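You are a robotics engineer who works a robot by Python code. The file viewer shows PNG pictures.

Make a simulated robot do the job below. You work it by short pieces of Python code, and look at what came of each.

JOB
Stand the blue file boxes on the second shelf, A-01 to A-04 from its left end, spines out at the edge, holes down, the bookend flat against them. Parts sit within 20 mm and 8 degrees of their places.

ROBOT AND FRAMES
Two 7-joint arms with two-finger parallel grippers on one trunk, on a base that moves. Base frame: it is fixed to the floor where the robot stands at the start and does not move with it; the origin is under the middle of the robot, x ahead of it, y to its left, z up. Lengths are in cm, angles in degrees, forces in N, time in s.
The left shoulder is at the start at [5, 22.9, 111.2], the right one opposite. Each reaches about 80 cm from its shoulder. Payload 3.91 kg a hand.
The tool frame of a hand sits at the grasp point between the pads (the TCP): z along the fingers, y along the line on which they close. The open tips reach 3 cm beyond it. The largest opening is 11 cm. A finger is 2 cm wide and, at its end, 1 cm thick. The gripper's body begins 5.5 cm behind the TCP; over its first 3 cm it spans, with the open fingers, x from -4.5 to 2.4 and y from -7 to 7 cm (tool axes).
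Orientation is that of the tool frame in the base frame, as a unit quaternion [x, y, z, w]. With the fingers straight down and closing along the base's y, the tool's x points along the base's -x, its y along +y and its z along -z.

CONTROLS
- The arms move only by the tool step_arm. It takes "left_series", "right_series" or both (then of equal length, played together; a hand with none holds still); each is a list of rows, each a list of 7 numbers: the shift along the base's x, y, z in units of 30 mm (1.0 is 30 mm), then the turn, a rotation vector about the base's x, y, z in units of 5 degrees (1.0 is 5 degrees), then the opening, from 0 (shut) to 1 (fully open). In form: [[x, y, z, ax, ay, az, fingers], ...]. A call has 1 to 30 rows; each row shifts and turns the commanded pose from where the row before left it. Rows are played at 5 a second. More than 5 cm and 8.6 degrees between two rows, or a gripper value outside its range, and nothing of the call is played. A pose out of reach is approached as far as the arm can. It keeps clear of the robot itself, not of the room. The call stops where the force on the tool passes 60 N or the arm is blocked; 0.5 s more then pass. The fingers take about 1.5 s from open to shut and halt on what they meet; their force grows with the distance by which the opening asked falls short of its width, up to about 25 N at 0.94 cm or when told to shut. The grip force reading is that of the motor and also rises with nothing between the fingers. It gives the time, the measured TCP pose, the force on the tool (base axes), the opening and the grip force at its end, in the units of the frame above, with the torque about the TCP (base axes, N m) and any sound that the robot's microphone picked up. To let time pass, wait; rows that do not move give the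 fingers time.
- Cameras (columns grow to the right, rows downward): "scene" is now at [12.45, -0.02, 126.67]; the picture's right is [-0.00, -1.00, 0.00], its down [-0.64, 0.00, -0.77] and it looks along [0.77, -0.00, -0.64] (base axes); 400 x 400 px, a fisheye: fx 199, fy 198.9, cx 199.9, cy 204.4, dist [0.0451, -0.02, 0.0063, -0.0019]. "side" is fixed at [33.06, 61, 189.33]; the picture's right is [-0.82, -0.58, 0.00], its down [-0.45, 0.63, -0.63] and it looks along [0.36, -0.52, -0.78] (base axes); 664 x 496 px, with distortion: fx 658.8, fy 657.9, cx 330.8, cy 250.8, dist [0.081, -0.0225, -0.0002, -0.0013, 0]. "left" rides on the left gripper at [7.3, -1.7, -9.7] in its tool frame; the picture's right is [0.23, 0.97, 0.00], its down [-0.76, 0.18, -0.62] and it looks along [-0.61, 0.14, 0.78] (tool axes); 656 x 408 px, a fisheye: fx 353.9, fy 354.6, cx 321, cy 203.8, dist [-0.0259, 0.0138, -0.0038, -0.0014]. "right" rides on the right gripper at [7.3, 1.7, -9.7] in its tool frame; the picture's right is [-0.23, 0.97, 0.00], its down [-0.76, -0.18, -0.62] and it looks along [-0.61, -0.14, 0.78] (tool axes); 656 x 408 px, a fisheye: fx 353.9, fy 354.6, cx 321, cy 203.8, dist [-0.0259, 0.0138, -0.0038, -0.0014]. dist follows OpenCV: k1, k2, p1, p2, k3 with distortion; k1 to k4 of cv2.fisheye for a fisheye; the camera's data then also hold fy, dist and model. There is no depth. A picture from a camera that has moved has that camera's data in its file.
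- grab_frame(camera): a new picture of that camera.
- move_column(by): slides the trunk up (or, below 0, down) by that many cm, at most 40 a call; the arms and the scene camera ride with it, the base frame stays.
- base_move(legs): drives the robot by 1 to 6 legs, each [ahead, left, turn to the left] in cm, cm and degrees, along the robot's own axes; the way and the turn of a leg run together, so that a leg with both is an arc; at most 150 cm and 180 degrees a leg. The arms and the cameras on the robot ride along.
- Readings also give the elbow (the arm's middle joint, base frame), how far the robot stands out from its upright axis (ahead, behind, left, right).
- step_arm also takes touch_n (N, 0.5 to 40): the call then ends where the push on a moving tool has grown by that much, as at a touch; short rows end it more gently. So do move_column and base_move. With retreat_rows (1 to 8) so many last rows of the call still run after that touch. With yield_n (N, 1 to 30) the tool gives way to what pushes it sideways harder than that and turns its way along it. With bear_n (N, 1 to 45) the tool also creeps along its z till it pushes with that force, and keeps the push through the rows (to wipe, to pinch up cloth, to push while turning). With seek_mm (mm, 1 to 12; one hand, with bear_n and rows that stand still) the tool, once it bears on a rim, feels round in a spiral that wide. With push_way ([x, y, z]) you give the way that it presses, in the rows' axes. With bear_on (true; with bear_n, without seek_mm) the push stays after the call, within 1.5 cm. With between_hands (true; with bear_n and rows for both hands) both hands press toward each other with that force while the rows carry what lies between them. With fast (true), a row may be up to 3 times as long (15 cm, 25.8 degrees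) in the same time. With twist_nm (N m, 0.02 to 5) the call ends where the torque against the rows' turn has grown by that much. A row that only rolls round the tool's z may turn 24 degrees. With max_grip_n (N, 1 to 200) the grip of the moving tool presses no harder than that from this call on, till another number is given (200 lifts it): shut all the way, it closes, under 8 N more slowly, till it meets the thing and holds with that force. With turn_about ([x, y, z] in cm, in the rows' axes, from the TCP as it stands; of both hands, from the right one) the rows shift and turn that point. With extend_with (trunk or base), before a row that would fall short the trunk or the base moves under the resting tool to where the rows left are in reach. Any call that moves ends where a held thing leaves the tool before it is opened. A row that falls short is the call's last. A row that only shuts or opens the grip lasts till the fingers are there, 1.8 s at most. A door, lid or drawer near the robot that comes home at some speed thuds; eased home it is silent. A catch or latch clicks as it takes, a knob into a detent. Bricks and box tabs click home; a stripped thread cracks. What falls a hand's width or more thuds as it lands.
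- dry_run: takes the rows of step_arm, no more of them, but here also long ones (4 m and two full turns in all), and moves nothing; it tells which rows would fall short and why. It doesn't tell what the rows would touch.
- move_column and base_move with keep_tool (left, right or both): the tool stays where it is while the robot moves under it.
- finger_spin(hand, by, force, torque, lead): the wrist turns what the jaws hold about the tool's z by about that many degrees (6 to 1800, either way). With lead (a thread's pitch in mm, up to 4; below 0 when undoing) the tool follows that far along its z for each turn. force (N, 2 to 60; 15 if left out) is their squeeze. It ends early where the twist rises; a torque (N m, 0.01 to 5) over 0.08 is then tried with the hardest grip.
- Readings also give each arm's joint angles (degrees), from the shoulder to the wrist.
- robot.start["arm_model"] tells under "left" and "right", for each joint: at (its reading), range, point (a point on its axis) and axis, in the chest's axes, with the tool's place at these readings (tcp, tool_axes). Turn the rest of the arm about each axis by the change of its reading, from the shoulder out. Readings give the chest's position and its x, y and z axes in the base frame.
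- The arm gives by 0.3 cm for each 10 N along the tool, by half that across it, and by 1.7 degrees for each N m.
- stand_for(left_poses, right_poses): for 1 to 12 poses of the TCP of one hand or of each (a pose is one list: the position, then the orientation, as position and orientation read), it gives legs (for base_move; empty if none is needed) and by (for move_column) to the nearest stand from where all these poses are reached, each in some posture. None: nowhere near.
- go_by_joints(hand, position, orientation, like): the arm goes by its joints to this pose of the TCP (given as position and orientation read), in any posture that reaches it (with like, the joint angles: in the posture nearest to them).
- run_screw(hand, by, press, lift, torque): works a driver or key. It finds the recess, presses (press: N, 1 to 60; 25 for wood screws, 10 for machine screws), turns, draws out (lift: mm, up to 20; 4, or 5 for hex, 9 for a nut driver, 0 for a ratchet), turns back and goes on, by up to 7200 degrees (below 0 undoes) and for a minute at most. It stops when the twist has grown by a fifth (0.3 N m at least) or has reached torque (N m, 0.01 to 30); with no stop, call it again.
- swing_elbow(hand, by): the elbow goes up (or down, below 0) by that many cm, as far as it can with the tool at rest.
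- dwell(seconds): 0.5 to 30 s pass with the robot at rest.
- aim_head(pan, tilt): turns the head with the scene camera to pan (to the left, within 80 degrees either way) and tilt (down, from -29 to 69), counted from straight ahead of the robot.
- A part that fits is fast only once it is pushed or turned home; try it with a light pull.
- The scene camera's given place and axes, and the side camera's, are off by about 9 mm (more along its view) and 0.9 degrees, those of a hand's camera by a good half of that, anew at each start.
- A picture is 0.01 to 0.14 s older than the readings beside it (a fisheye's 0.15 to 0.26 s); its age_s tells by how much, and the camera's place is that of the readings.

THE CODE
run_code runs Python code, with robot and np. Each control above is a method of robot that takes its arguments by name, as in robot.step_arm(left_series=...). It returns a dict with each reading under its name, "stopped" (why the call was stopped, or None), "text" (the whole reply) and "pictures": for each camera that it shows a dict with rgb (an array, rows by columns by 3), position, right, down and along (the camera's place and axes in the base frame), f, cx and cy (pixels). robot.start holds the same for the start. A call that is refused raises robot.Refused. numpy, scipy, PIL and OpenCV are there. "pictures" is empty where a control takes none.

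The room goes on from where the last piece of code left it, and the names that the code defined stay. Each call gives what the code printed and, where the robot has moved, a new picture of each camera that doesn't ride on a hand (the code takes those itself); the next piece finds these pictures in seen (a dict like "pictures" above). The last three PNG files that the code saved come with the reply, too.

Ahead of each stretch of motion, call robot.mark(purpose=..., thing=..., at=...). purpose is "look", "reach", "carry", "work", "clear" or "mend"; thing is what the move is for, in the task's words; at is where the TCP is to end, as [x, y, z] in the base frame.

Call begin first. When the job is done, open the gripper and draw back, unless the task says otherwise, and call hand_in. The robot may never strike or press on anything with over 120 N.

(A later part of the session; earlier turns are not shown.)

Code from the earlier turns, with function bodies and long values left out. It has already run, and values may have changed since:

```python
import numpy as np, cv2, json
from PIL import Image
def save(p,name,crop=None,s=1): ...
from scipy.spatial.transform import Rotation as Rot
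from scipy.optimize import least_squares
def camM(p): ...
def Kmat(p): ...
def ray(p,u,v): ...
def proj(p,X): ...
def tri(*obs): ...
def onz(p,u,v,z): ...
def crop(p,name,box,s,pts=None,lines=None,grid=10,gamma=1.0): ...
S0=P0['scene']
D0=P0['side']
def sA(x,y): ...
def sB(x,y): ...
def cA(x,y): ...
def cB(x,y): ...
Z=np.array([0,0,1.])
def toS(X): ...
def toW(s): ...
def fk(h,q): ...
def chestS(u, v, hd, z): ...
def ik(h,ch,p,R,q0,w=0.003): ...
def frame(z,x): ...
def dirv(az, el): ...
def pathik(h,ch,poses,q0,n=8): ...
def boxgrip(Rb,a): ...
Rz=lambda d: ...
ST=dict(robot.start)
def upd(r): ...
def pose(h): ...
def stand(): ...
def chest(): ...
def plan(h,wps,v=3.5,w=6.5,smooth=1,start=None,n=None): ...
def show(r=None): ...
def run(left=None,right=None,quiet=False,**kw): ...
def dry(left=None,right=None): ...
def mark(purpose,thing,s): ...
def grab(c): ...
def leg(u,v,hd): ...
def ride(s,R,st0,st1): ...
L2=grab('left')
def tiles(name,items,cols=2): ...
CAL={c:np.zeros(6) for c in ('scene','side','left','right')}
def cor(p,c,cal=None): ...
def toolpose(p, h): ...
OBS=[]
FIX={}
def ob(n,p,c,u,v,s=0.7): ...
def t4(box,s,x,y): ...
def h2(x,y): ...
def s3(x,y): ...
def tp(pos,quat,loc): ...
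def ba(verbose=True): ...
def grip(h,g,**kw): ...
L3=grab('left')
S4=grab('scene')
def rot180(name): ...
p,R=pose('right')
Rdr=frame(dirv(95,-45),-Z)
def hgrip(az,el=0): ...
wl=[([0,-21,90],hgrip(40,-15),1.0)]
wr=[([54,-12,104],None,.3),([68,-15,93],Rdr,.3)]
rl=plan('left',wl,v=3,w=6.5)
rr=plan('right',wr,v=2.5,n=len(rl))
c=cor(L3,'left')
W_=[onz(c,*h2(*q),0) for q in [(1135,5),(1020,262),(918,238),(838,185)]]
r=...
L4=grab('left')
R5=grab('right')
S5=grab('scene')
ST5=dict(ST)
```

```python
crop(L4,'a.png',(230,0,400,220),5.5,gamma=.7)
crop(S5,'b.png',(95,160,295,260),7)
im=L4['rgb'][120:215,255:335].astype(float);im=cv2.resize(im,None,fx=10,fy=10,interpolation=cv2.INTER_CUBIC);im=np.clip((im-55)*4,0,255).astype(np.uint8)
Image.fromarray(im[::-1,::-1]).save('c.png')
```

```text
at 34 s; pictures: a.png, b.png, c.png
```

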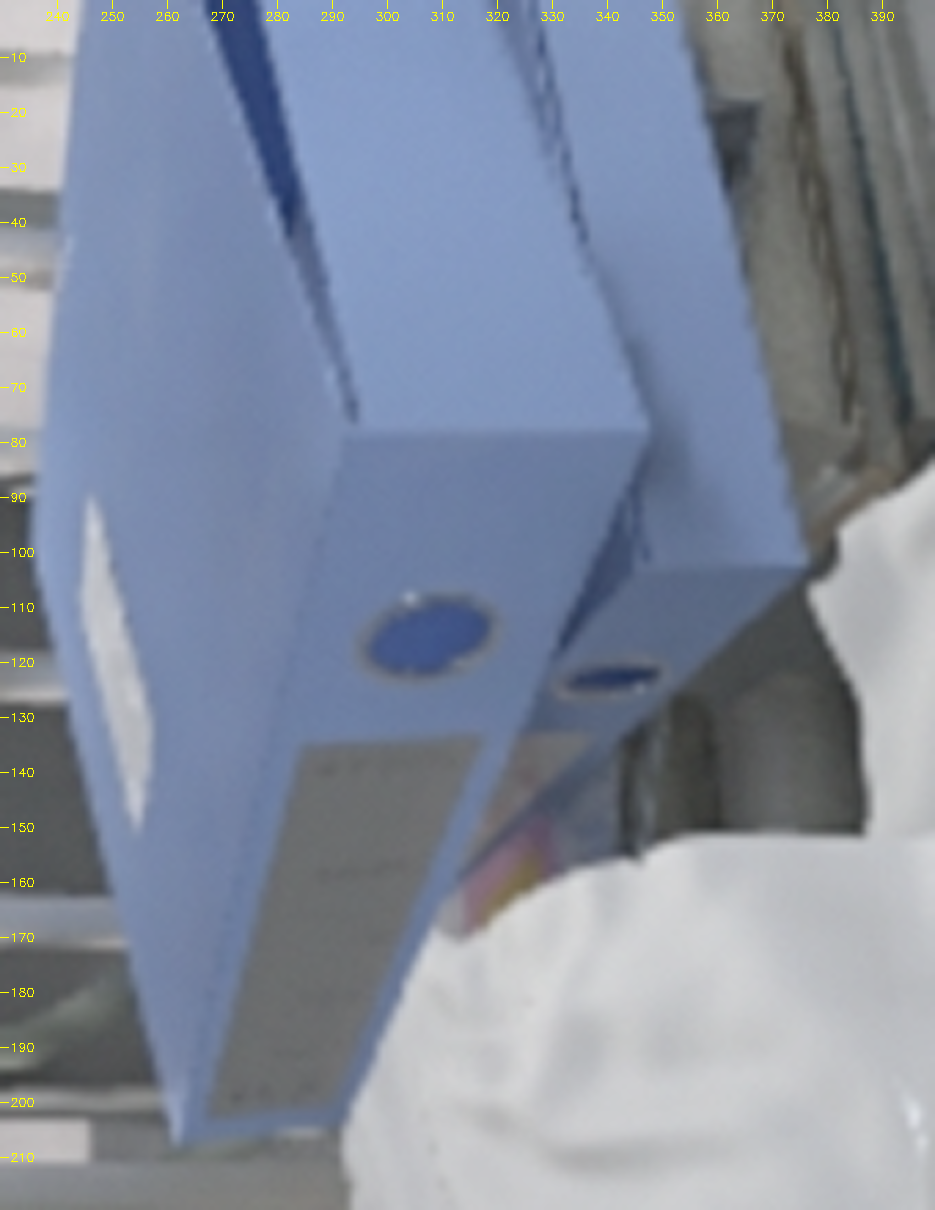

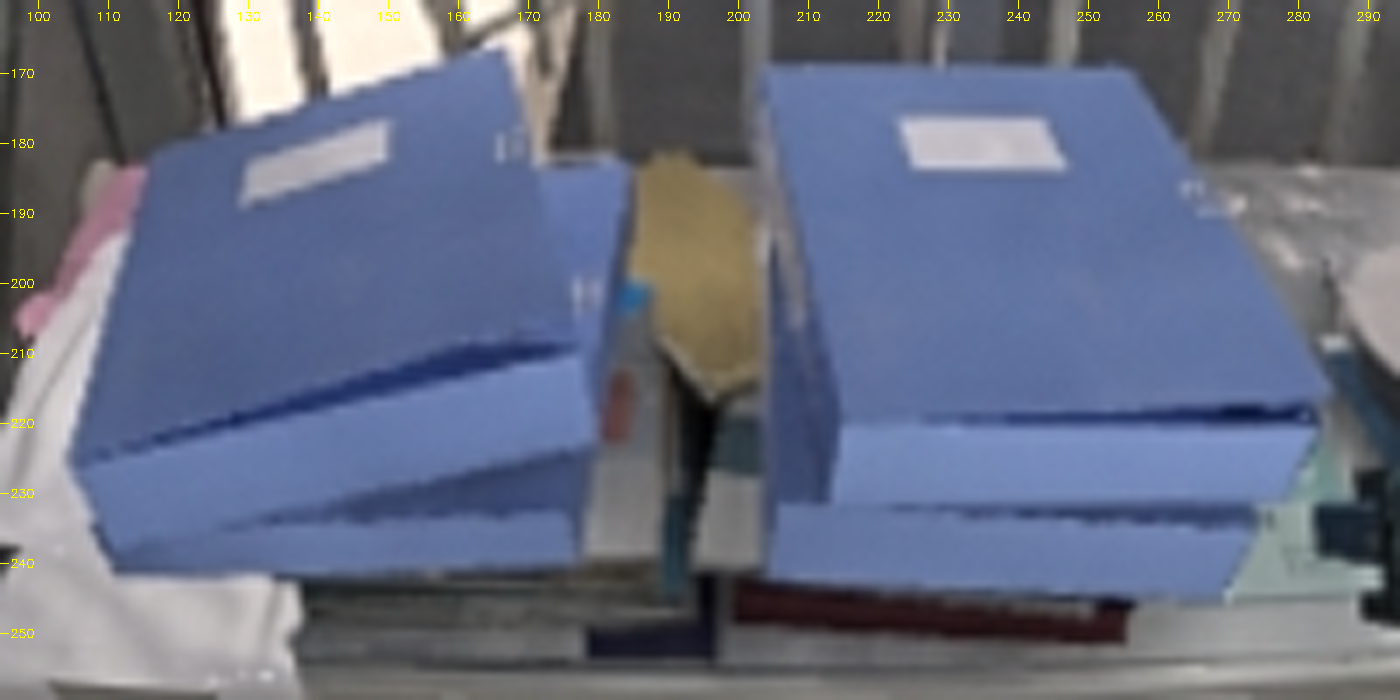

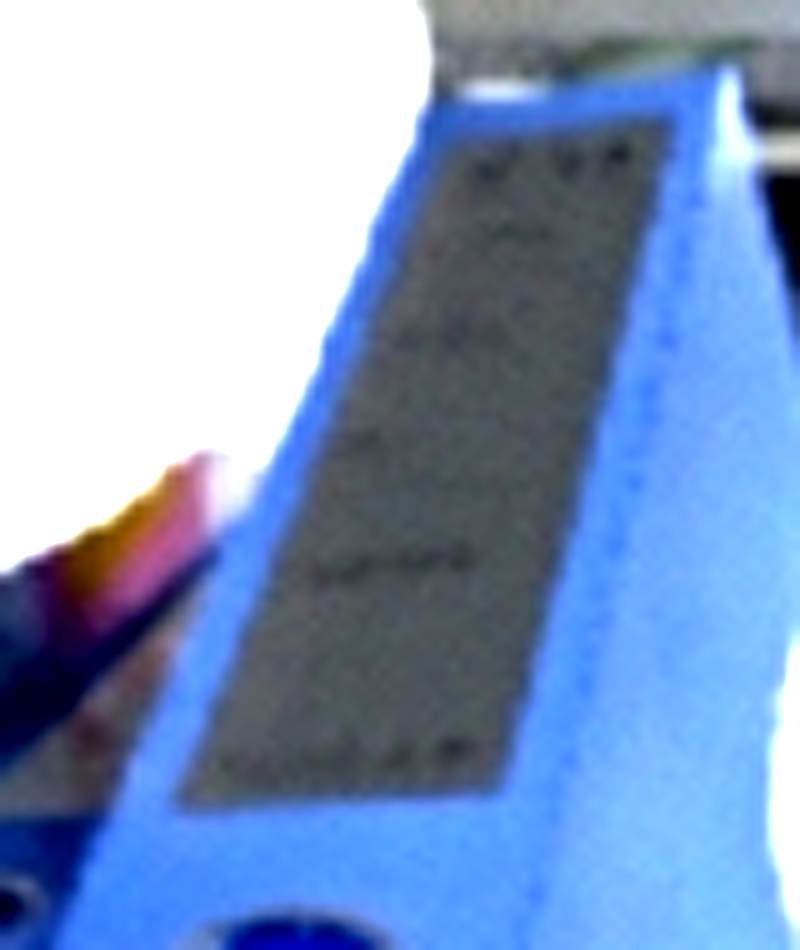

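```python
OBS[:]=[o_ for o_ in OBS if not (o_[0].startswith(('Rlow','Rtop','Ltop','Llow')) and o_[1] is S0) and not (o_[0]=='Rtop FR top')]
A4=lambda x,y:t4((230,0),5.5,x,y);A5=lambda x,y:t4((95,160),7,x,y)
for n,q in {'Ltop FL top':(348,432),'Ltop FL bot':(650,428),'Llow FL bot':(808,565),'Llow FL top':(648,563),'Ltop BL top':(178,1146),'Ltop BL bot':(340,1126),'lidBR':(30,525)}.items(): ob(n,L4,'left',*A4(*q),1)
for n,q in {'Ltop FL top':(72,466),'Ltop FL bot':(116,556),'Ltop FR top':(581,352),'Ltop FR bot':(597,440),'Llow FR top':(576,510),'Llow FR bot':(582,566),'Llow FL bot':(118,575),'Ltop BL top':(150,152),'lidBR':(503,45),
  'Rtop FL top':(840,423),'Rtop FL bot':(834,502),'Rtop FR top':(1320,422),'Rtop FR bot':(1285,500),'Rlow FL top':(776,504),'Rlow FL bot':(768,580),'Rlow FR top':(1256,527),'Rlow FR bot':(1228,600),'RlidFR':(1332,395),'RlidBR':(1130,68),'Rtop BL top':(762,66),'redbook FR bot':(1126,643),'navy FR':(716,658)}.items(): ob(n,S5,'scene',*A5(*q),.6)
for n,q in {'Rtop FL top':(1071,200),'Rtop FL bot':(1046,94),'Rtop FR top':(535,235),'Rtop FR bot':(533,132),'Rlow FR top':(571,103),'Rlow FR bot':(569,10),'Rlow FL top':(1076,98),'RlidFR':(536,276),'RlidBR':(648,379),'Ltop FR top':(1217,237),'Ltop FR bot':(1183,149),'Llow FR top':(1240,112),'Llow FR bot':(1215,55),'lidBR':(1070,324),'reel':(314,272)}.items(): ob(n,R5,'right',*h2(*q),1.2)
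ob('RlidFR',D0,'side',*cB(1330,320)[1:],.8);ob('Rtop FR top',D0,'side',*cB(1321,343)[1:],.8);ob('reel',S5,'scene',*s3(922,619))
for n,q in {'Ltop FL top':(845,462),'Ltop FR bot':(401,419),'Ltop FR top':(392,490),'Llow FR bot':(436,321),'Llow FR top':(427,360),'Llow FL bot':(820,378),'navy FR':(387,260),'Rlow FR bot':(72,243),'Rlow FR top':(30,277),'redbook FR bot':(146,231)}.items(): ob(n,L3,'left',*h2(*q),1.5)
ob('sFL',S5,'scene',*s3(117,362),1)
pL5=(ST5['left_position'],ST5['left_orientation'])
FIX['l5a']=tp(*pL5,[0,-5.95,3]);FIX['l5b']=tp(*pL5,[0,5.95,3])
ob('l5a',S5,'scene',*s3(136,703),1);ob('l5b',S5,'scene',*s3(165,798),1)
ba()
```

```text
scene [ 1.12 -0.01 -0.18 -0.62 -0.06 -0.16]
side [ 0.53 -0.35  0.    0.21  0.47  0.94]
left [-3.13 -2.31 -0.44  2.41 -0.34 -2.36]
right [ 0.37 -0.23 -0.03  0.22  0.14  0.15]
rms 32.07561324310797
  big l1 left [-13.3    9.84]
  big l2 left [-37.65  -6.35]
  big l3 left [-42.02  -1.92]
  big l4 left [-10.41   0.57]
  big Ltop FR top side [3.7  0.14]
  big Llow FR top side [ 2.04 -0.23]
  big Ltop FL top left [-3.95 -4.43]
  big Ltop FR top left [ 6.72 -3.26]
  big Ltop FR bot left [7.59 4.78]
  big Llow FR top left [4.16 4.66]
  big Llow FR bot left [5.59 6.53]
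  big navy FR left [5.87 4.94]
  big Llow FL bot left [-1.22 -4.74]
  big lidFR left [26.62  0.82]
  big lidFR side [  2.   -11.62]
  big holeRl left [8.88 0.54]
  big holeRl side [ 7.54 -3.63]
  big Ltop FL top left [-3.55  1.26]
  big Llow FL bot left [-7.5  -1.02]
  big Llow FL top left [31.53 -2.06]
  big Ltop BL top left [-12.28  -4.08]
  big Ltop BL bot left [430.22 300.2 ]
  big lidBR left [15.41 -1.49]
  big Ltop FR top scene [2.87 0.49]
  big Ltop BL top scene [  8.38 -16.72]
  big lidBR scene [3.46 0.25]
  big Rlow FR bot scene [-1.57 -0.3 ]
  big lidBR right [-12.03  -1.46]
  big Ltop FL top left [-7.86 -8.62]
  big Ltop FR bot left [ 7.12 -9.4 ]
  big Ltop FR top left [ -2.47 -14.7 ]
  big Llow FR bot left [ 5.3  -5.57]
  big Llow FR top left [ 1.43 -7.48]
  big Llow FL bot left [-3.2  -6.81]
  big navy FR left [10.12 -3.69]
  big Rlow FR bot left [18.75 -2.26]
  big Rlow FR top left [21.78  1.23]
  big redbook FR bot left [13.98 -3.  ]
  big sFL scene [-2.49  0.11]
Llow FL bot [12.79 -2.89 46.51]
Llow FL top [  9.6  -10.33  49.32]
Llow FR bot [36.59 -3.49 49.17]
Llow FR top [36.69 -3.35 52.56]
Ltop BL bot [-303.97 -100.87 -311.5 ]
Ltop BL top [ 6.44 39.21 54.76]
Ltop FL bot [14.36 -4.77 49.63]
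Ltop FL top [13.77 -4.19 55.66]
Ltop FR bot [37.56  1.11 52.56]
Ltop FR top [37.78  1.01 57.85]
RlidBR [69.51 34.59 54.56]
RlidFR [72.04  1.45 55.05]
Rlow FL bot [45.3  -0.34 44.51]
Rlow FL top [45.54 -0.75 50.49]
Rlow FR bot [68.79 -0.32 42.48]
Rlow FR top [69.47  0.67 47.26]
Rtop BL top [44.95 19.31 62.29]
Rtop FL bot [47.89 -1.22 50.75]
Rtop FL top [48.29 -1.02 55.84]
Rtop FR bot [71.35  1.17 48.13]
Rtop FR top [71.83  1.3  53.24]
bolt [ -0.7   47.72 110.01]
holeRl [48.25  7.92 44.57]
kBL [ 7.78 24.88 90.55]
kBR [23.48 24.02 90.69]
kF [23.94 33.87 90.73]
kTL [  7.79  24.98 109.11]
kTR [ 23.48  24.21 109.14]
lidBR [29.91 35.37 55.15]
lidFR [38.84  7.69 52.83]
navy FR [42.31 -0.6  38.95]
redFL [45.4  29.89 90.67]
redFR [64.94 32.58 90.81]
redbook FR bot [64.6   0.38 38.21]
reel [93.12 19.73 44.07]
sFL [-0.01 -1.23 90.35]
at 34 s; pictures: none, as the robot has not moved
```

```python
from collections import Counter
cnt=Counter(o_[0] for o_ in OBS)
OBS[:]=[o_ for o_ in OBS if cnt[o_[0]]>1 or o_[0] in FIX]
CAL['left']=np.array([-0.53,0.19,-0.13,0.16,0.15,-0.22]);CAL['side']=np.array([0.23,-0.14,0,-0.28,-0.04,0.15])
ba()
```

```text
scene [ 1.05 -0.08 -0.11 -0.56  0.03 -0.5 ]
side [ 0.22 -0.19  0.02 -0.13 -0.09  0.55]
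left [-0.76  0.53 -0.24  0.11  0.11 -0.38]
right [ 0.23  0.05  0.09  0.16  0.14 -0.25]
rms 0.5614639466570466
  big Rlow FR top side [-0.01  2.76]
  big sFL scene [-2.49  0.26]
Llow FL bot [13.05 -3.62 46.75]
Llow FR bot [36.63 -4.02 49.41]
Llow FR top [36.39 -3.7  52.61]
Ltop BL top [ 6.34 25.99 52.92]
Ltop FL bot [14.58 -5.22 50.53]
Ltop FL top [13.98 -4.75 55.89]
Ltop FR bot [37.44  0.6  52.75]
Ltop FR top [36.89  1.   57.79]
RlidBR [69.18 33.11 55.04]
RlidFR [71.9   0.85 55.28]
Rlow FL bot [45.22 -1.07 45.  ]
Rlow FL top [45.5  -1.3  50.73]
Rlow FR bot [68.6  -1.54 43.42]
Rlow FR top [69.19 -0.99 48.32]
Rtop FL bot [47.85 -1.77 50.99]
Rtop FL top [48.25 -1.54 56.05]
Rtop FR bot [71.17  0.44 48.51]
Rtop FR top [71.69  0.66 53.51]
bolt [ -0.81  47.67 110.12]
holeRl [45.47  4.99 47.87]
kBL [ 7.78 24.71 90.54]
kBR [23.51 23.93 90.62]
kF [24.05 33.81 90.63]
kTL [  7.93  24.79 109.16]
kTR [ 23.56  24.13 109.19]
lidBR [29.34 30.91 57.11]
lidFR [35.96 -0.22 61.22]
navy FR [42.76 -0.98 38.55]
redFL [45.5  29.9  90.46]
redFR [65.09 32.49 90.65]
redbook FR bot [64.75 -0.19 38.21]
reel [93.   19.25 44.33]
sFL [-0.08 -1.47 90.47]
at 34 s; pictures: none, as the robot has not moved
```

```python
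BW,BH=23.6,31.7
def boxpts(T): return {'FL bot':[0,0,0],'FR bot':[BW,0,0],'FL top':[0,0,T],'FR top':[BW,0,T],'BL bot':[0,BH,0],'BL top':[0,BH,T],'BR bot':[BW,BH,0],'BR top':[BW,BH,T],'hole':[0,6.3,T/2]}
def fitbox(obs,T,p0,R0,wp=0.02,wr=0.02):
    bp=boxpts(T)
    def f(x):
        R=Rot.from_rotvec(np.radians(x[3:])).as_matrix()@R0;out=[]
        for n,c,u,v in obs:
            X=x[:3]+R@np.array(bp[n] if isinstance(n,str) else n,float);out+=list(proj(c,X)[0]-[u,v])
        return np.r_[out,wp*(x[:3]-p0),wr*x[3:]]
    s=least_squares(f,np.r_[p0,0,0,0]);R=Rot.from_rotvec(np.radians(s.x[3:])).as_matrix()@R0
    print('box',s.x[:3],'X',R[:,0],'Y',R[:,1],'res',s.fun[:-6].round(1))
    return s.x[:3],R
def boxlines(b,T,col=(255,0,0)):
    p,R=b;c=lambda x,y,z:p+R@np.array([x*BW,y*BH,z*T]);L=[]
    for a in (0,1):
        for d in (0,1): L+=[(c(0,a,d),c(1,a,d),col),(c(a,0,d),c(a,1,d),col),(c(a,d,0),c(a,d,1),col)]
    return L
def obsof(pre): return [(n[len(pre)+1:],cor(p,c),u,v) for n,p,c,u,v,s in OBS if n.startswith(pre)]
cL4=cor(L4,'left');cS5=cor(S5,'scene');cR5=cor(R5,'right');cD0=cor(D0,'side')
TH={'Ltop':5.4,'Llow':3.4,'Rtop':5.4,'Rlow':5.4};BX={}
BX['Ltop']=fitbox(obsof('Ltop')+[('BL bot',cL4,*A4(340,1126)),('hole',cL4,*A4(430,637))],5.4,np.array([14.6,-5,50.5]),Rz(14))
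BX['Llow']=fitbox(obsof('Llow')+[('FL top',cL4,*A4(648,563)),('hole',cL4,*A4(610,679)),('BR top',cS5,*A5(628,160))],3.4,np.array([13,-3.6,46.7]),Rz(0))
BX['Rtop']=fitbox(obsof('Rtop')+[('BL top',cS5,*A5(762,66)),('hole',cD0,*cB(865,379)[1:])],5.4,np.array([47.8,-1.8,51]),Rz(5))
BX['Rlow']=fitbox(obsof('Rlow')+[('hole',cD0,*cB(818,429)[1:]),('hole',cor(L2,'left'),*h2(65,90)),('BL top',cor(L2,'left'),100/6*0+(110-600/6),210-265/6)][:2],5.4,np.array([45.2,-1,45]),Rz(0))
LN=sum([boxlines(BX[k],TH[k],(255,0,0) if 'top' in k else (0,255,0)) for k in BX],[])
crop(cL4,'a.png',(200,0,450,230),4,lines=LN,gamma=.7,grid=20);crop(cS5,'b.png',(95,160,295,260),7,lines=LN)
def tcp_from(pt,R,loc): return np.array(pt,float)-R@np.array(loc,float)
Rd=hgrip(65,-25);print(Rd)
tip0=np.array([21.2,10.3,59.5]);loc=[0,0.7*5.5+.9,3]
pd=tcp_from(tip0,Rd,loc);print(pd)
wl=[(pd+[-8,-17,1.5],Rd,.7),(pd,Rd,.7,2)]
rl=plan('left',wl,v=2.5);dry(left=rl)
q=pathik('left',chest(),[(w[0],w[1]) for w in wl],ST['left_joint angles'])
```

```text
box [14.64 -5.16 50.52] X [0.97 0.25 0.09] Y [-0.24  0.97 -0.09] res [ 0.7  0.7 -0.6 -0.6  0.1  0.2 -0.9  0.8 -0.8  0.1 -0.9  0.5  0.8 -1.4  0.1 -0.4 -0.9 -0.8  0.2 -0.1  0.1 -0.5  0.1 -0.2  0.6  0.6  0.5  0.4  0.5
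  1.4 -0.1 -1.9 -0.1 -0.4  3.4 -0.8  1.   0.8  0.5 -0.6 -0.3  0.1]
box [13.16 -3.63 46.7 ] X [ 0.99 -0.01  0.11] Y [ 0.02  1.   -0.06] res [ 0.2 -0.1  0.5 -0.1  0.5  0.2  0.1  0.3 -0.4  0.3 -0.9 -1.1 -0.2 -0.6 -1.3  0.2 -0.2 -0.1  0.5  0.7  1.   0.2 -0.7 -1.1  1.4  0.3  2.   0.3 -0.7
 -0.3 -1.2 -0.4 -0.2 -0.5  0.2  0.1]
box [47.79 -1.74 50.81] X [ 0.99  0.1  -0.11] Y [-0.1   0.99  0.01] res [ 0.8  0.  -0.7 -0.1 -0.1  0.9  0.7 -0.  -1.1  0.9  0.   0.3 -0.5  0.4  0.7  0.2 -1.2 -0.1 -0.5  1.5  0.5 -1.4  0.1 -0.3  0.2  0.  -0.7 -1.1]
box [45.13 -1.44 45.43] X [ 1.    0.01 -0.1 ] Y [-0.01  1.   -0.01] res [ 0.9 -0.6  0.2  0.5  0.3  3.2 -0.1 -0.1  0.4 -0.2 -0.3  0.  -0.  -0.1 -1.1 -0.2 -0.   1.1 -0.4  0.  -0.1 -0.3  1.3 -0.4 -0.3  0.7 -0.2  0.2  0.
  0.5]
[[ 0.91 -0.18  0.38]
 [-0.42 -0.38  0.82]
 [ 0.   -0.91 -0.42]]
[20.9   9.66 65.07]
20 rows: every row is in reach
left [12.9 -7.3 66.6] q [ 13.  23.  19. 119.  53. -77.  68.] err 0.01 elb [  9. -45.  54.] wr [  6. -23.  75.]
left [20.9  9.7 65.1] q [ 39.  12.  -0.  83.  39. -62.  65.] err 0.00 elb [ 15. -32.  59.] wr [14. -6. 73.]
at 34 s; pictures: scene, side, a.png, b.png
```

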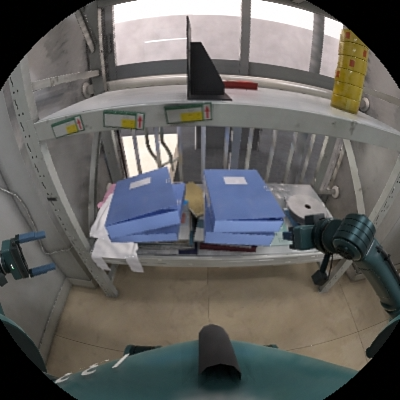

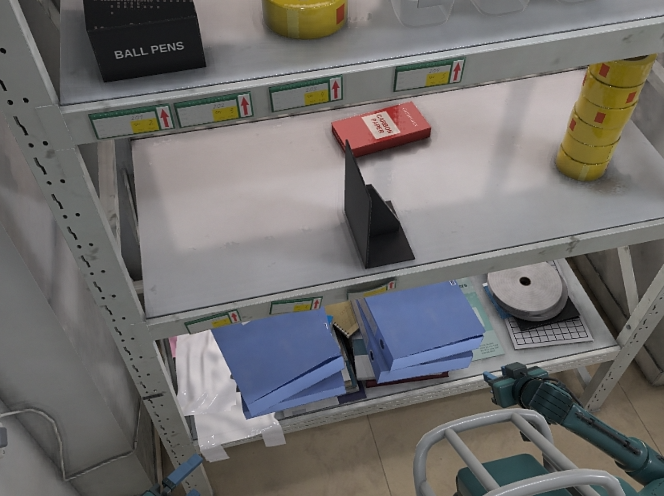

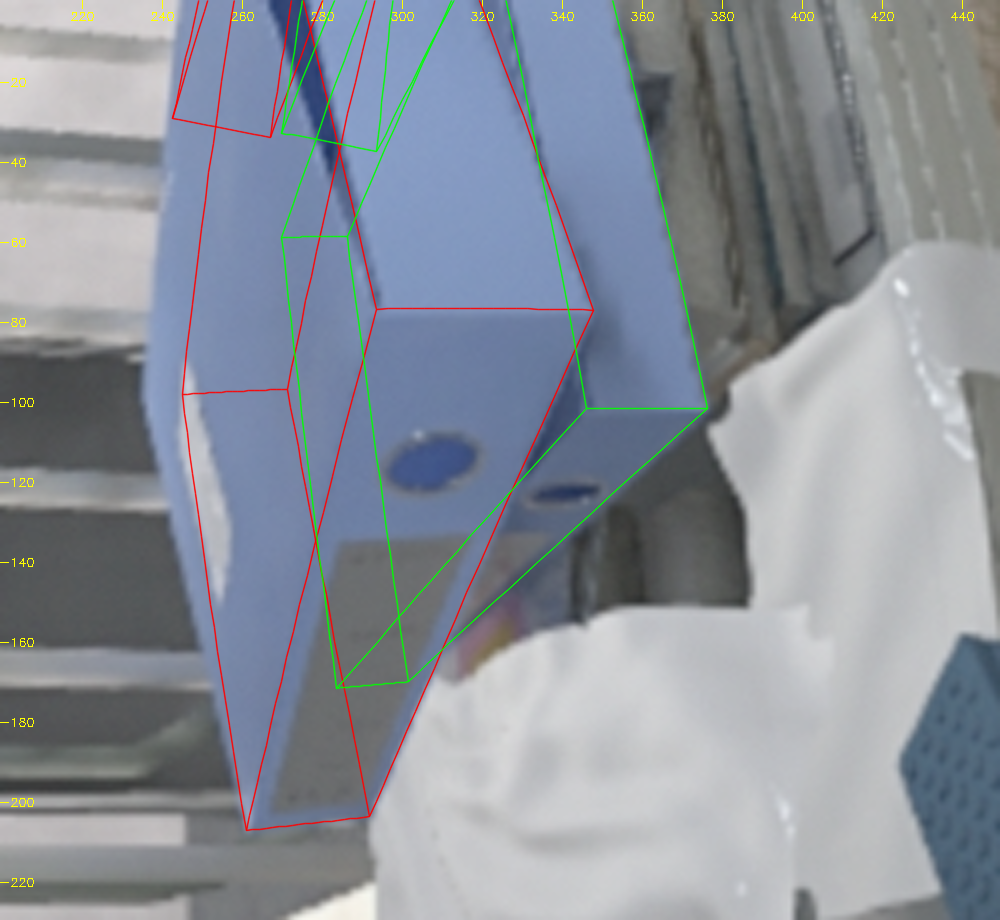

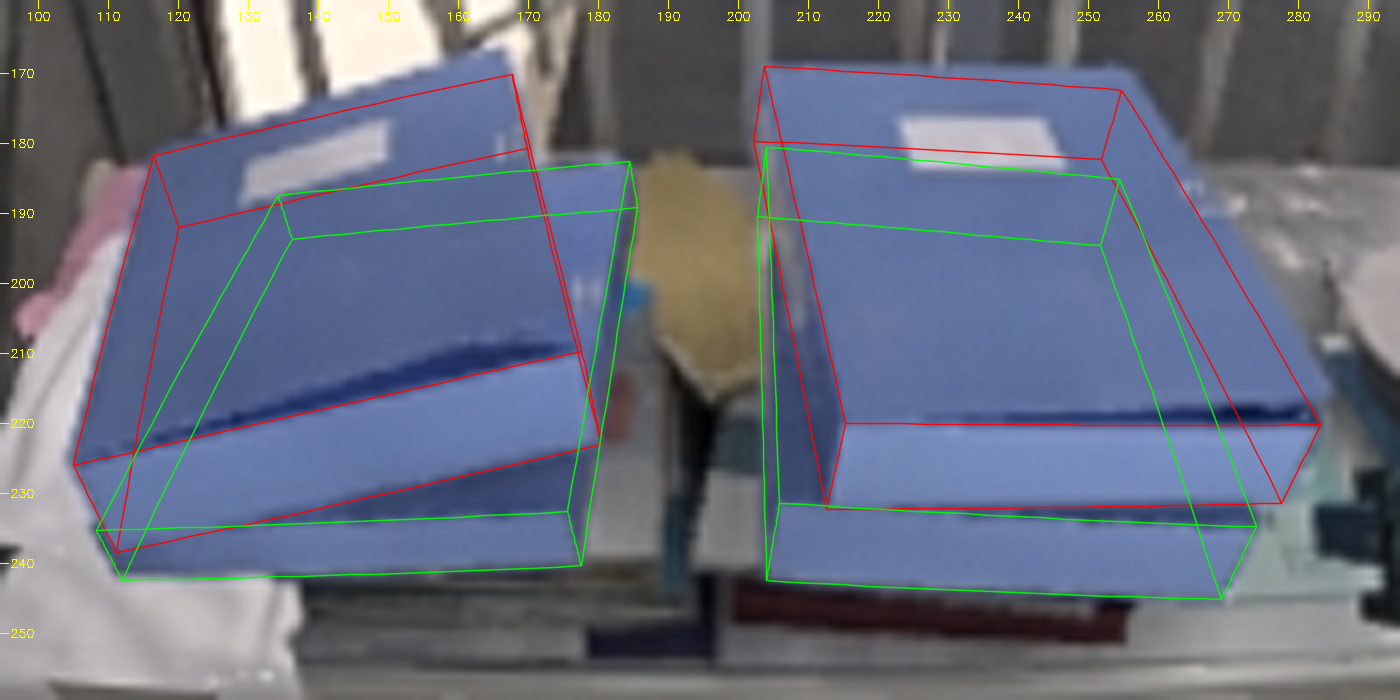

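```python
mark('reach','blue file box',pd-[0,0,3])
rl=plan('left',[(pd+[-8,-17,1.5],Rd,.7,3),(pd,Rd,.7,2.5)],v=3);r=run(left=rl,quiet=True)
p,R=pose('left')
r=run(left=plan('left',[(p-[0,0,5],None)],v=.4,smooth=0),touch_n=4)
p,R=pose('left');print('tip',p+R@np.array(loc));b=BX['Ltop'];print('in box',b[1].T@(p+R@np.array(loc)-b[0]))
S6=grab('scene');L5=grab('left');crop(S6,'a.png',(70,140,230,260),7);save(L5,'b.png',None,2)
```

```text
STOPPED stopped in row 11 (left hand): the force on the tool changed by as much as was asked; the commanded pose now lies on the row's line, as far along as the tool got
left [20.77  9.63 61.53] z [ 0.39  0.82 -0.42] x [ 0.91 -0.42  0.01] F [-0.52  0.61  2.4 ] T [ 0.03 -0.01  0.01] w 7.75 0.0 
    q [35.7, 12.6, -0.6, 81.1, 40.9, -57.6, 62.3] elb [ 15.11 -33.62  57.44]
right [ 67.72 -15.08  63.16] z [-0.06  0.7  -0.71] x [ 0.06 -0.7  -0.71] F [-0.25 -0.48  0.5 ] T [0. 0. 0.] w 3.33 0.0 
    q [20.0, 48.9, -21.4, 139.8, 31.2, -89.9, 43.5] elb [ 90.17 -43.9   62.01]
stand [ 44.3 -57.8   0.1] chest z 81.09 t 40.3
heard thud, thud
tip [21.14 10.29 55.96]
in box [10.55 12.9   5.74]
at 40 s; pictures: scene, side, a.png, b.png
```

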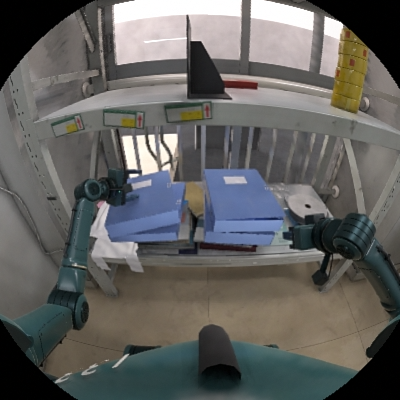

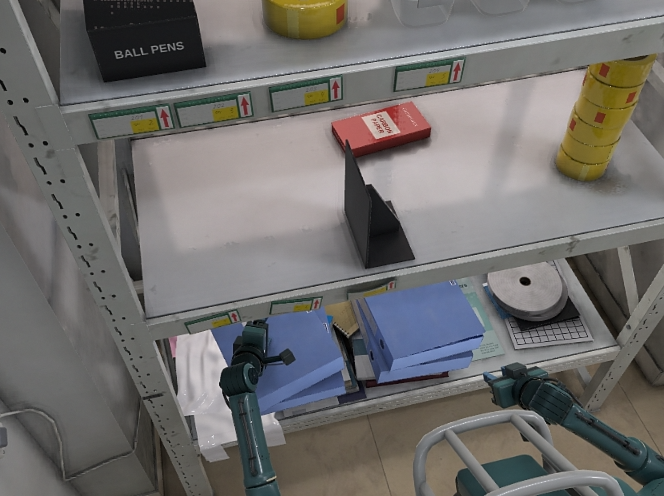

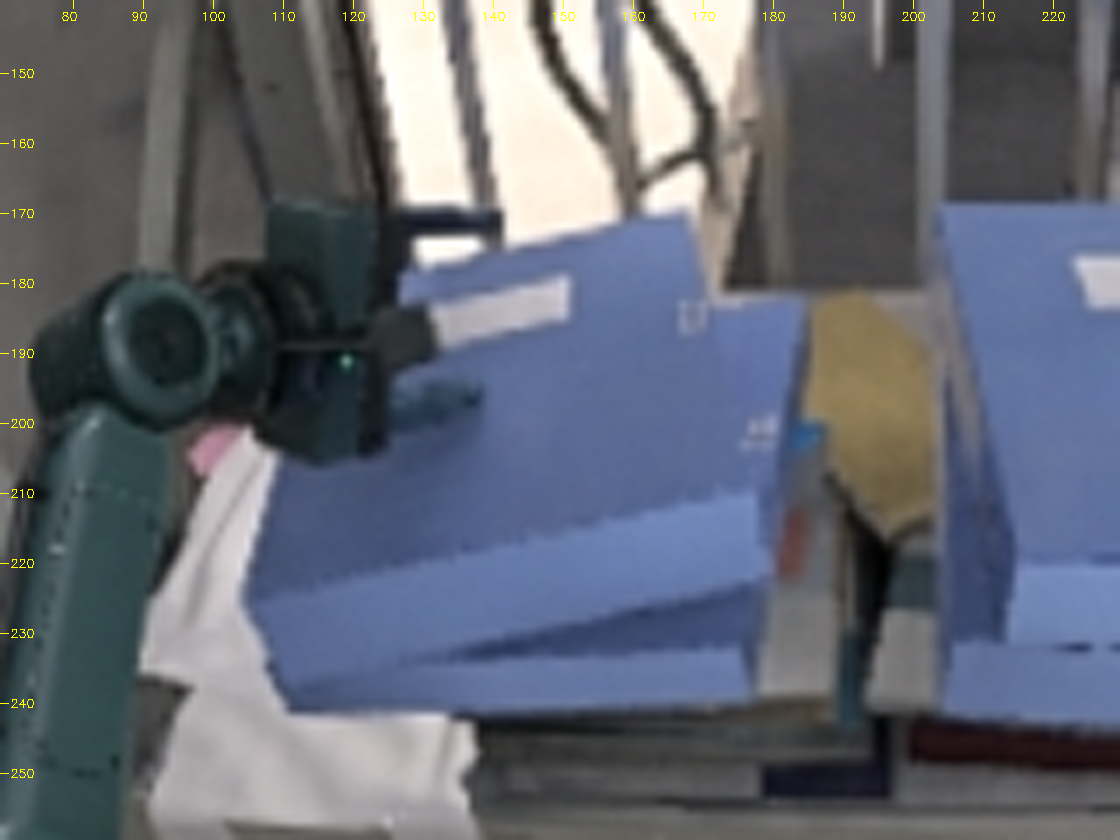

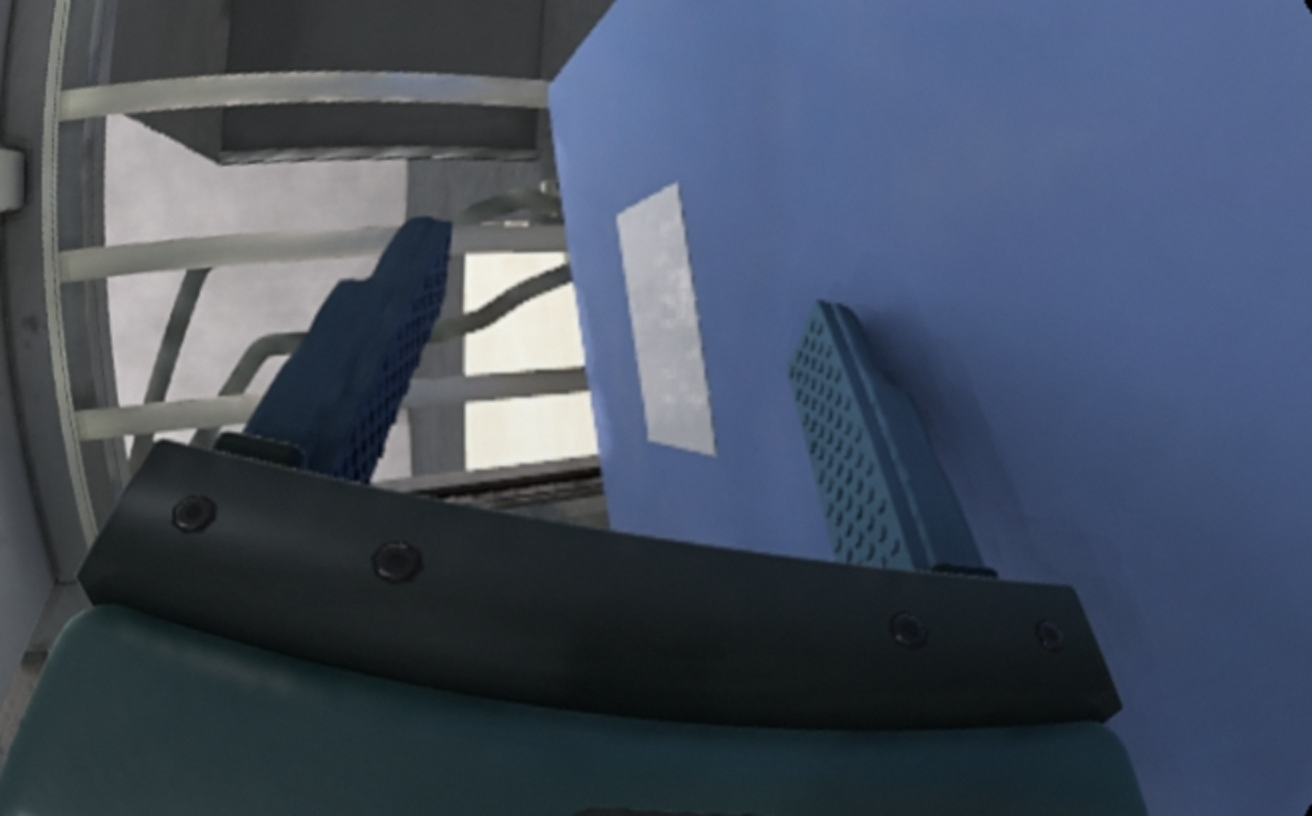

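```python
p0d,R=pose('left');dv=np.array([-3.6,-10.8,0.3])
mark('work','blue file box',p0d+dv)
rows=[[0]*6+[.7]]*2+plan('left',[(p0d+dv*.38,None)],v=.7)
r=run(left=rows,bear_n=7,push_way=[0,0,-1]);print(r['text'])
S6=grab('scene');crop(cor(S6,'scene'),'a.png',(70,140,230,260),7,lines=boxlines(BX['Ltop'],5.4)+boxlines(BX['Llow'],3.4,(0,255,0)))
```

```text
left [19.4   5.67 61.41] z [ 0.38  0.83 -0.41] x [ 0.91 -0.41  0.  ] F [0.67 4.28 6.4 ] T [ 0.17 -0.08  0.03] w 7.61 0.1 
    q [28.3, 14.8, 1.9, 91.7, 42.1, -60.1, 63.9] elb [ 13.31 -37.19  55.47]
right [ 67.72 -15.08  63.18] z [-0.06  0.7  -0.71] x [ 0.06 -0.7  -0.71] F [0.22 0.05 0.  ] T [-0.02 -0.04 -0.03] w 3.33 0.0 
    q [20.0, 48.9, -21.4, 139.8, 31.2, -89.9, 43.5] elb [ 90.17 -43.9   62.01]
stand [ 44.3 -57.8   0.1] chest z 81.09 t 42.8
t: 42.8
left_position: [91.12, 6.91, 61.41]
left_orientation: [-0.181, 0.819, -0.533, 0.115]
left_ft_force: [2.8, -3.3, 6.4]
left_ft_torque: [-0.17, -0.08, 0.03]
left_grip_width: 7.61
left_grip_force: 0.1
left_joint angles: [28.3, 14.8, 1.9, 91.7, 42.1, -60.1, 63.9]
left_elbow: [62.65, 39.53, 55.47]
right_position: [43.83, -16.11, 63.18]
right_orientation: [0.283, 0.879, -0.118, 0.364]
right_ft_force: [-0.1, -0.2, 0.0]
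right_ft_torque: [-0.02, 0.04, -0.03]
right_grip_width: 3.33
right_grip_force: 0.0
right_joint angles: [20.0, 48.9, -21.4, 139.8, 31.2, -89.9, 43.5]
right_elbow: [7.35, -14.27, 62.01]
left joints allow a turn about the tool's z of: [360.0, -40.0]
trunk travel left (down, up): [-3.1, 47.2]
robot x, y, heading: [26.77, 29.52, -40.7]
stands out: [68.2, 29.5, 37.3, 52.9]
chest position: [26.69, 29.35, 81.09]
chest axes: [[0.7593, -0.6507, 0.0006], [0.6507, 0.7593, 0.0002], [-0.0006, 0.0002, 1.0]]
head pan, tilt: [-0.1, 39.5]
at 43 s; pictures: scene, side, a.png
```

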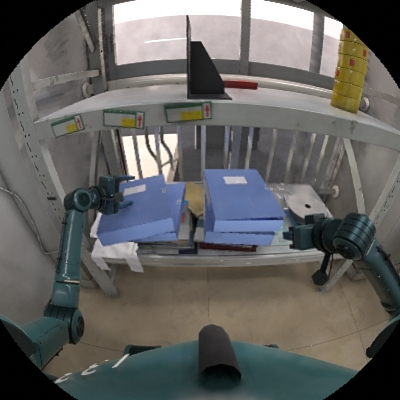

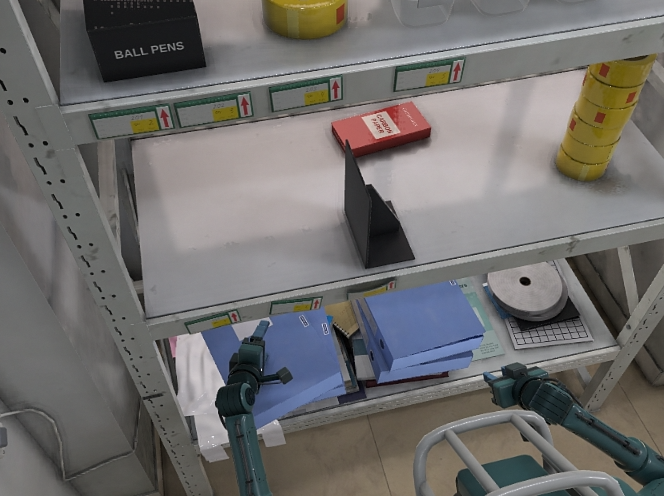

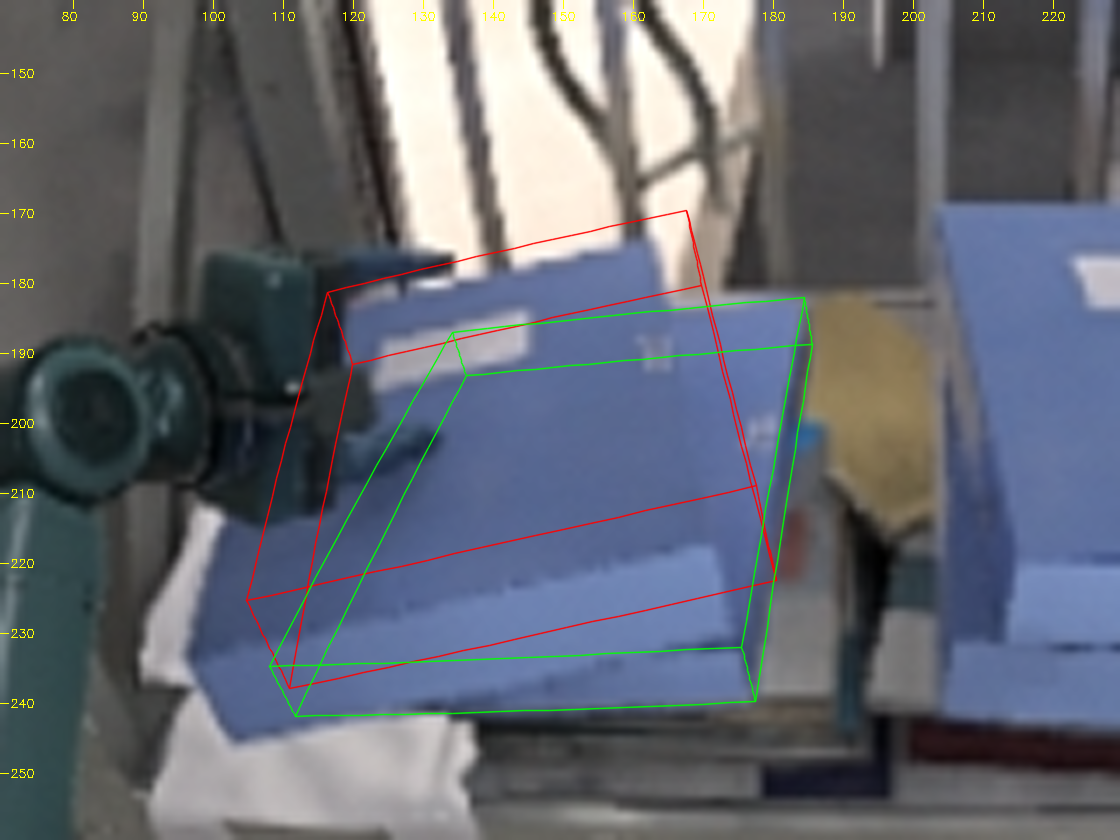

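```python
p,R=pose('left');tgt=p0d+[-2.8,-11.0,0.2]
mark('work','blue file box',tgt)
r=run(left=plan('left',[(tgt,None)],v=.9),bear_n=7,push_way=[0,0,-1])
S6=grab('scene');D6=grab('side');b=(BX['Ltop'][0]+pose('left')[0]-p0d,BX['Ltop'][1])
LN=boxlines(b,5.4)+boxlines(BX['Llow'],3.4,(0,255,0))
crop(cor(S6,'scene'),'a.png',(60,155,220,275),7,lines=LN);crop(cor(D6,'side'),'b.png',(190,300,370,470),6,lines=LN,grid=20)
```

```text
left [17.84 -1.51 61.37] z [ 0.38  0.83 -0.42] x [ 0.91 -0.42  0.01] F [-1.46  0.46  5.3 ] T [0.06 0.   0.03] w 7.74 0.1 
    q [16.4, 17.7, 6.9, 108.0, 44.4, -65.0, 67.1] elb [ 11.8  -42.84  53.28]
right [ 67.72 -15.08  63.19] z [-0.06  0.7  -0.71] x [ 0.06 -0.7  -0.71] F [-0.08 -1.13 -0.5 ] T [0.02 0.01 0.  ] w 3.33 0.0 
    q [20.0, 48.9, -21.4, 139.8, 31.2, -89.9, 43.5] elb [ 90.17 -43.9   62.01]
stand [ 44.3 -57.8   0.1] chest z 81.09 t 45.2
at 45 s; pictures: scene, side, a.png, b.png
```

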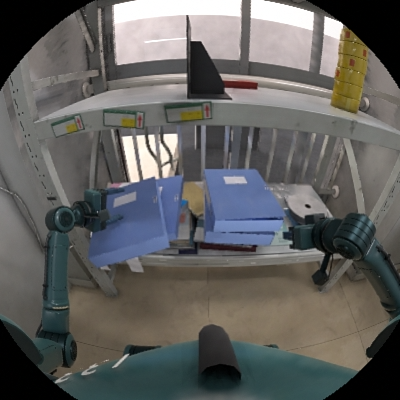

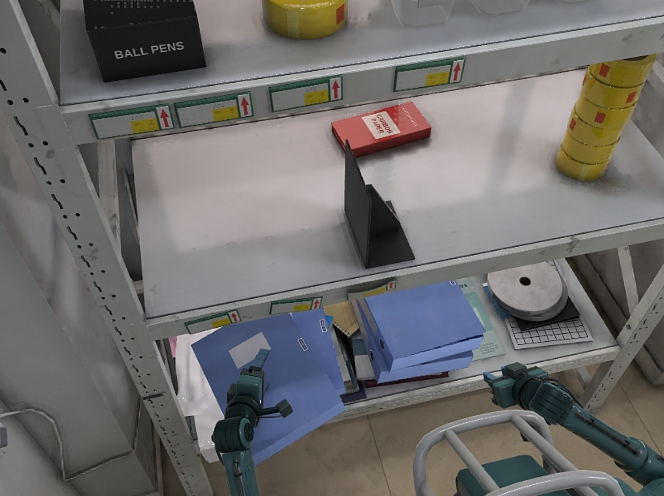

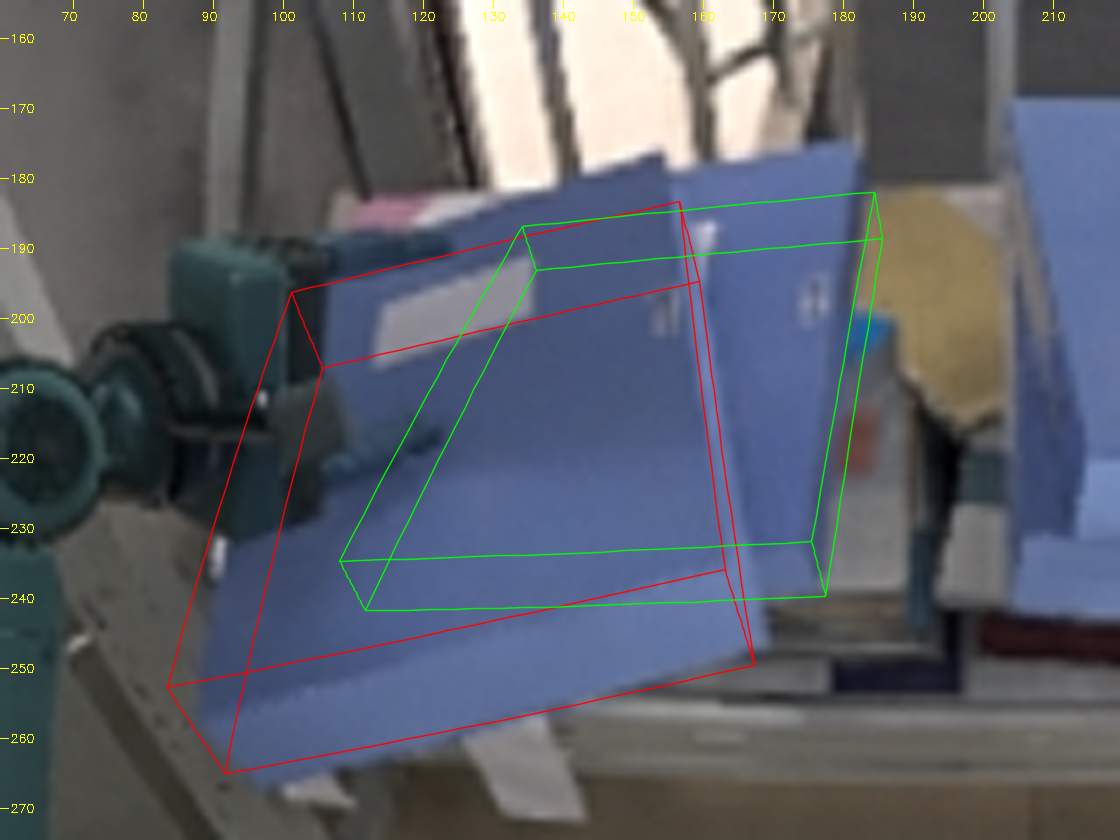

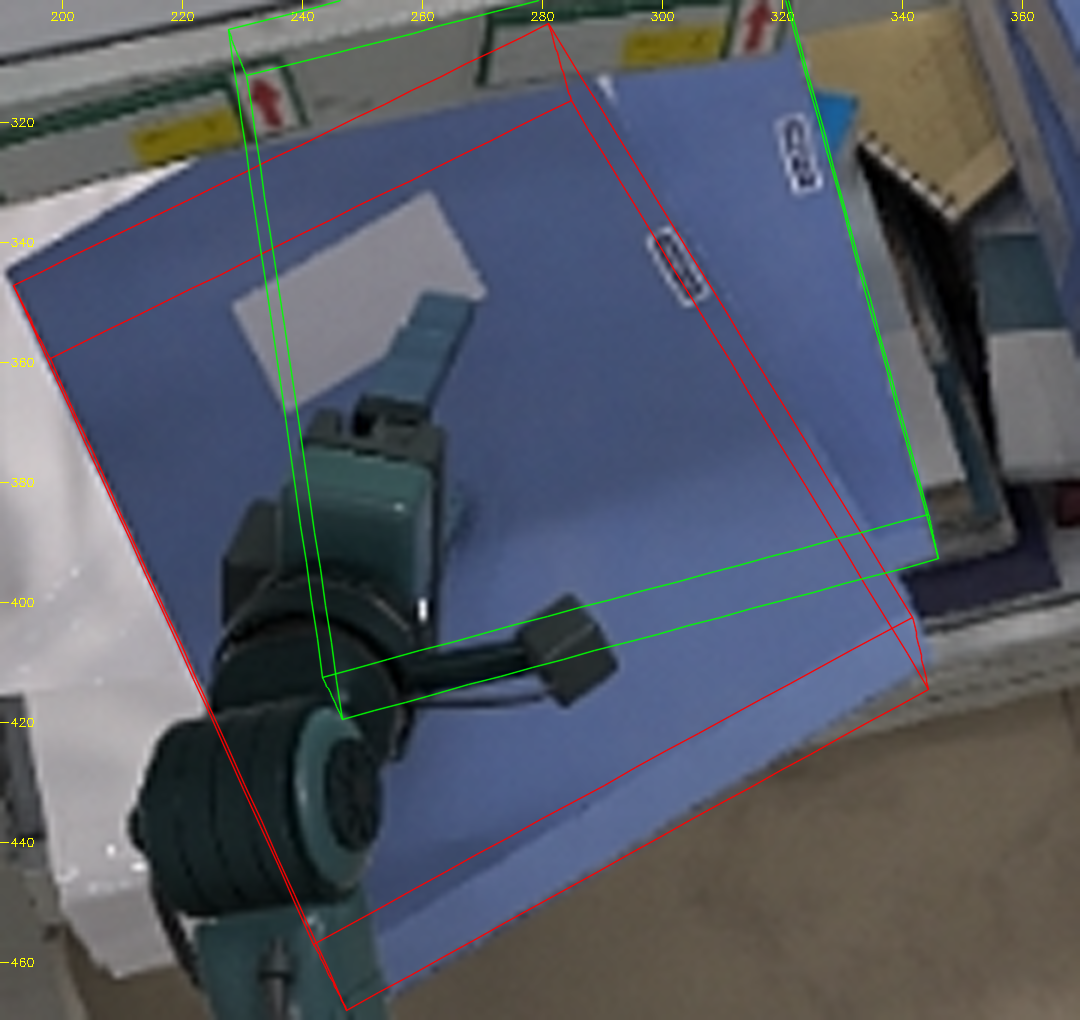

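```python
cS=cor(S6,'scene');cD=cor(D6,'side')
a=lambda x,y:t4((60,155),7,x,y);d=lambda x,y:t4((190,300),6,x,y)
b6=fitbox([('BR top',cS,*a(664,150)),('FL top',cS,*a(198,722)),('FL bot',cS,*a(255,795)),('FR bot',cS,*a(769,645)),('BL top',cD,*d(7,272)),('FR bot',cD,*d(928,667))],5.5,b[0],b[1])
print('COM',b6[0]+b6[1]@[11.8,15.9,0],'tip in box',b6[1].T@(pose('left')[0]+pose('left')[1]@np.array(loc)-b6[0]))
for y in (0,5,10,15,20,25,31): print(y,[ (b6[0]+b6[1]@[x,y,0]).round(1) for x in (0,6,12,23)])
lb=BX['Llow'];print([lb[0]+lb[1]@np.array(k) for k in [(0,0,3.4),(23.6,0,3.4),(0,31,3.4)]])
crop(cS,'a.png',(60,155,220,275),7,lines=boxlines(b6,5.5))
```

```text
box [ 12.39 -15.56  48.06] X [0.95 0.25 0.19] Y [-0.25  0.97  0.01] res [-0.1  0.1 -0.6 -0.2  1.1 -0.5 -0.8  0.5 -0.3  0.1  0.6 -0.1]
COM [19.61  2.73 50.41] tip in box [10.59 12.84  5.75]
0 [array([ 12.4, -15.6,  48.1]), array([ 18.1, -14.1,  49.2]), array([ 23.8, -12.6,  50.3]), array([34.2, -9.9, 52.4])]
5 [array([ 11.1, -10.7,  48.1]), array([16.8, -9.2, 49.2]), array([22.5, -7.8, 50.4]), array([33. , -5.1, 52.5])]
10 [array([ 9.9, -5.9, 48.1]), array([15.6, -4.4, 49.3]), array([21.3, -2.9, 50.4]), array([31.7, -0.2, 52.5])]
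15 [array([ 8.6, -1. , 48.2]), array([14.3,  0.4, 49.3]), array([20. ,  1.9, 50.4]), array([30.5,  4.6, 52.5])]
20 [array([ 7.4,  3.8, 48.2]), array([13.1,  5.3, 49.3]), array([18.8,  6.7, 50.5]), array([29.2,  9.4, 52.6])]
25 [array([ 6.1,  8.6, 48.2]), array([11.8, 10.1, 49.4]), array([17.5, 11.6, 50.5]), array([28. , 14.3, 52.6])]
31 [array([ 4.6, 14.4, 48.3]), array([10.3, 15.9, 49.4]), array([16. , 17.4, 50.5]), array([26.5, 20.1, 52.6])]
[array([12.79, -3.43, 50.08]), array([36.25, -3.74, 52.66]), array([13.4 , 27.51, 48.27])]
at 45 s; pictures: a.png
```

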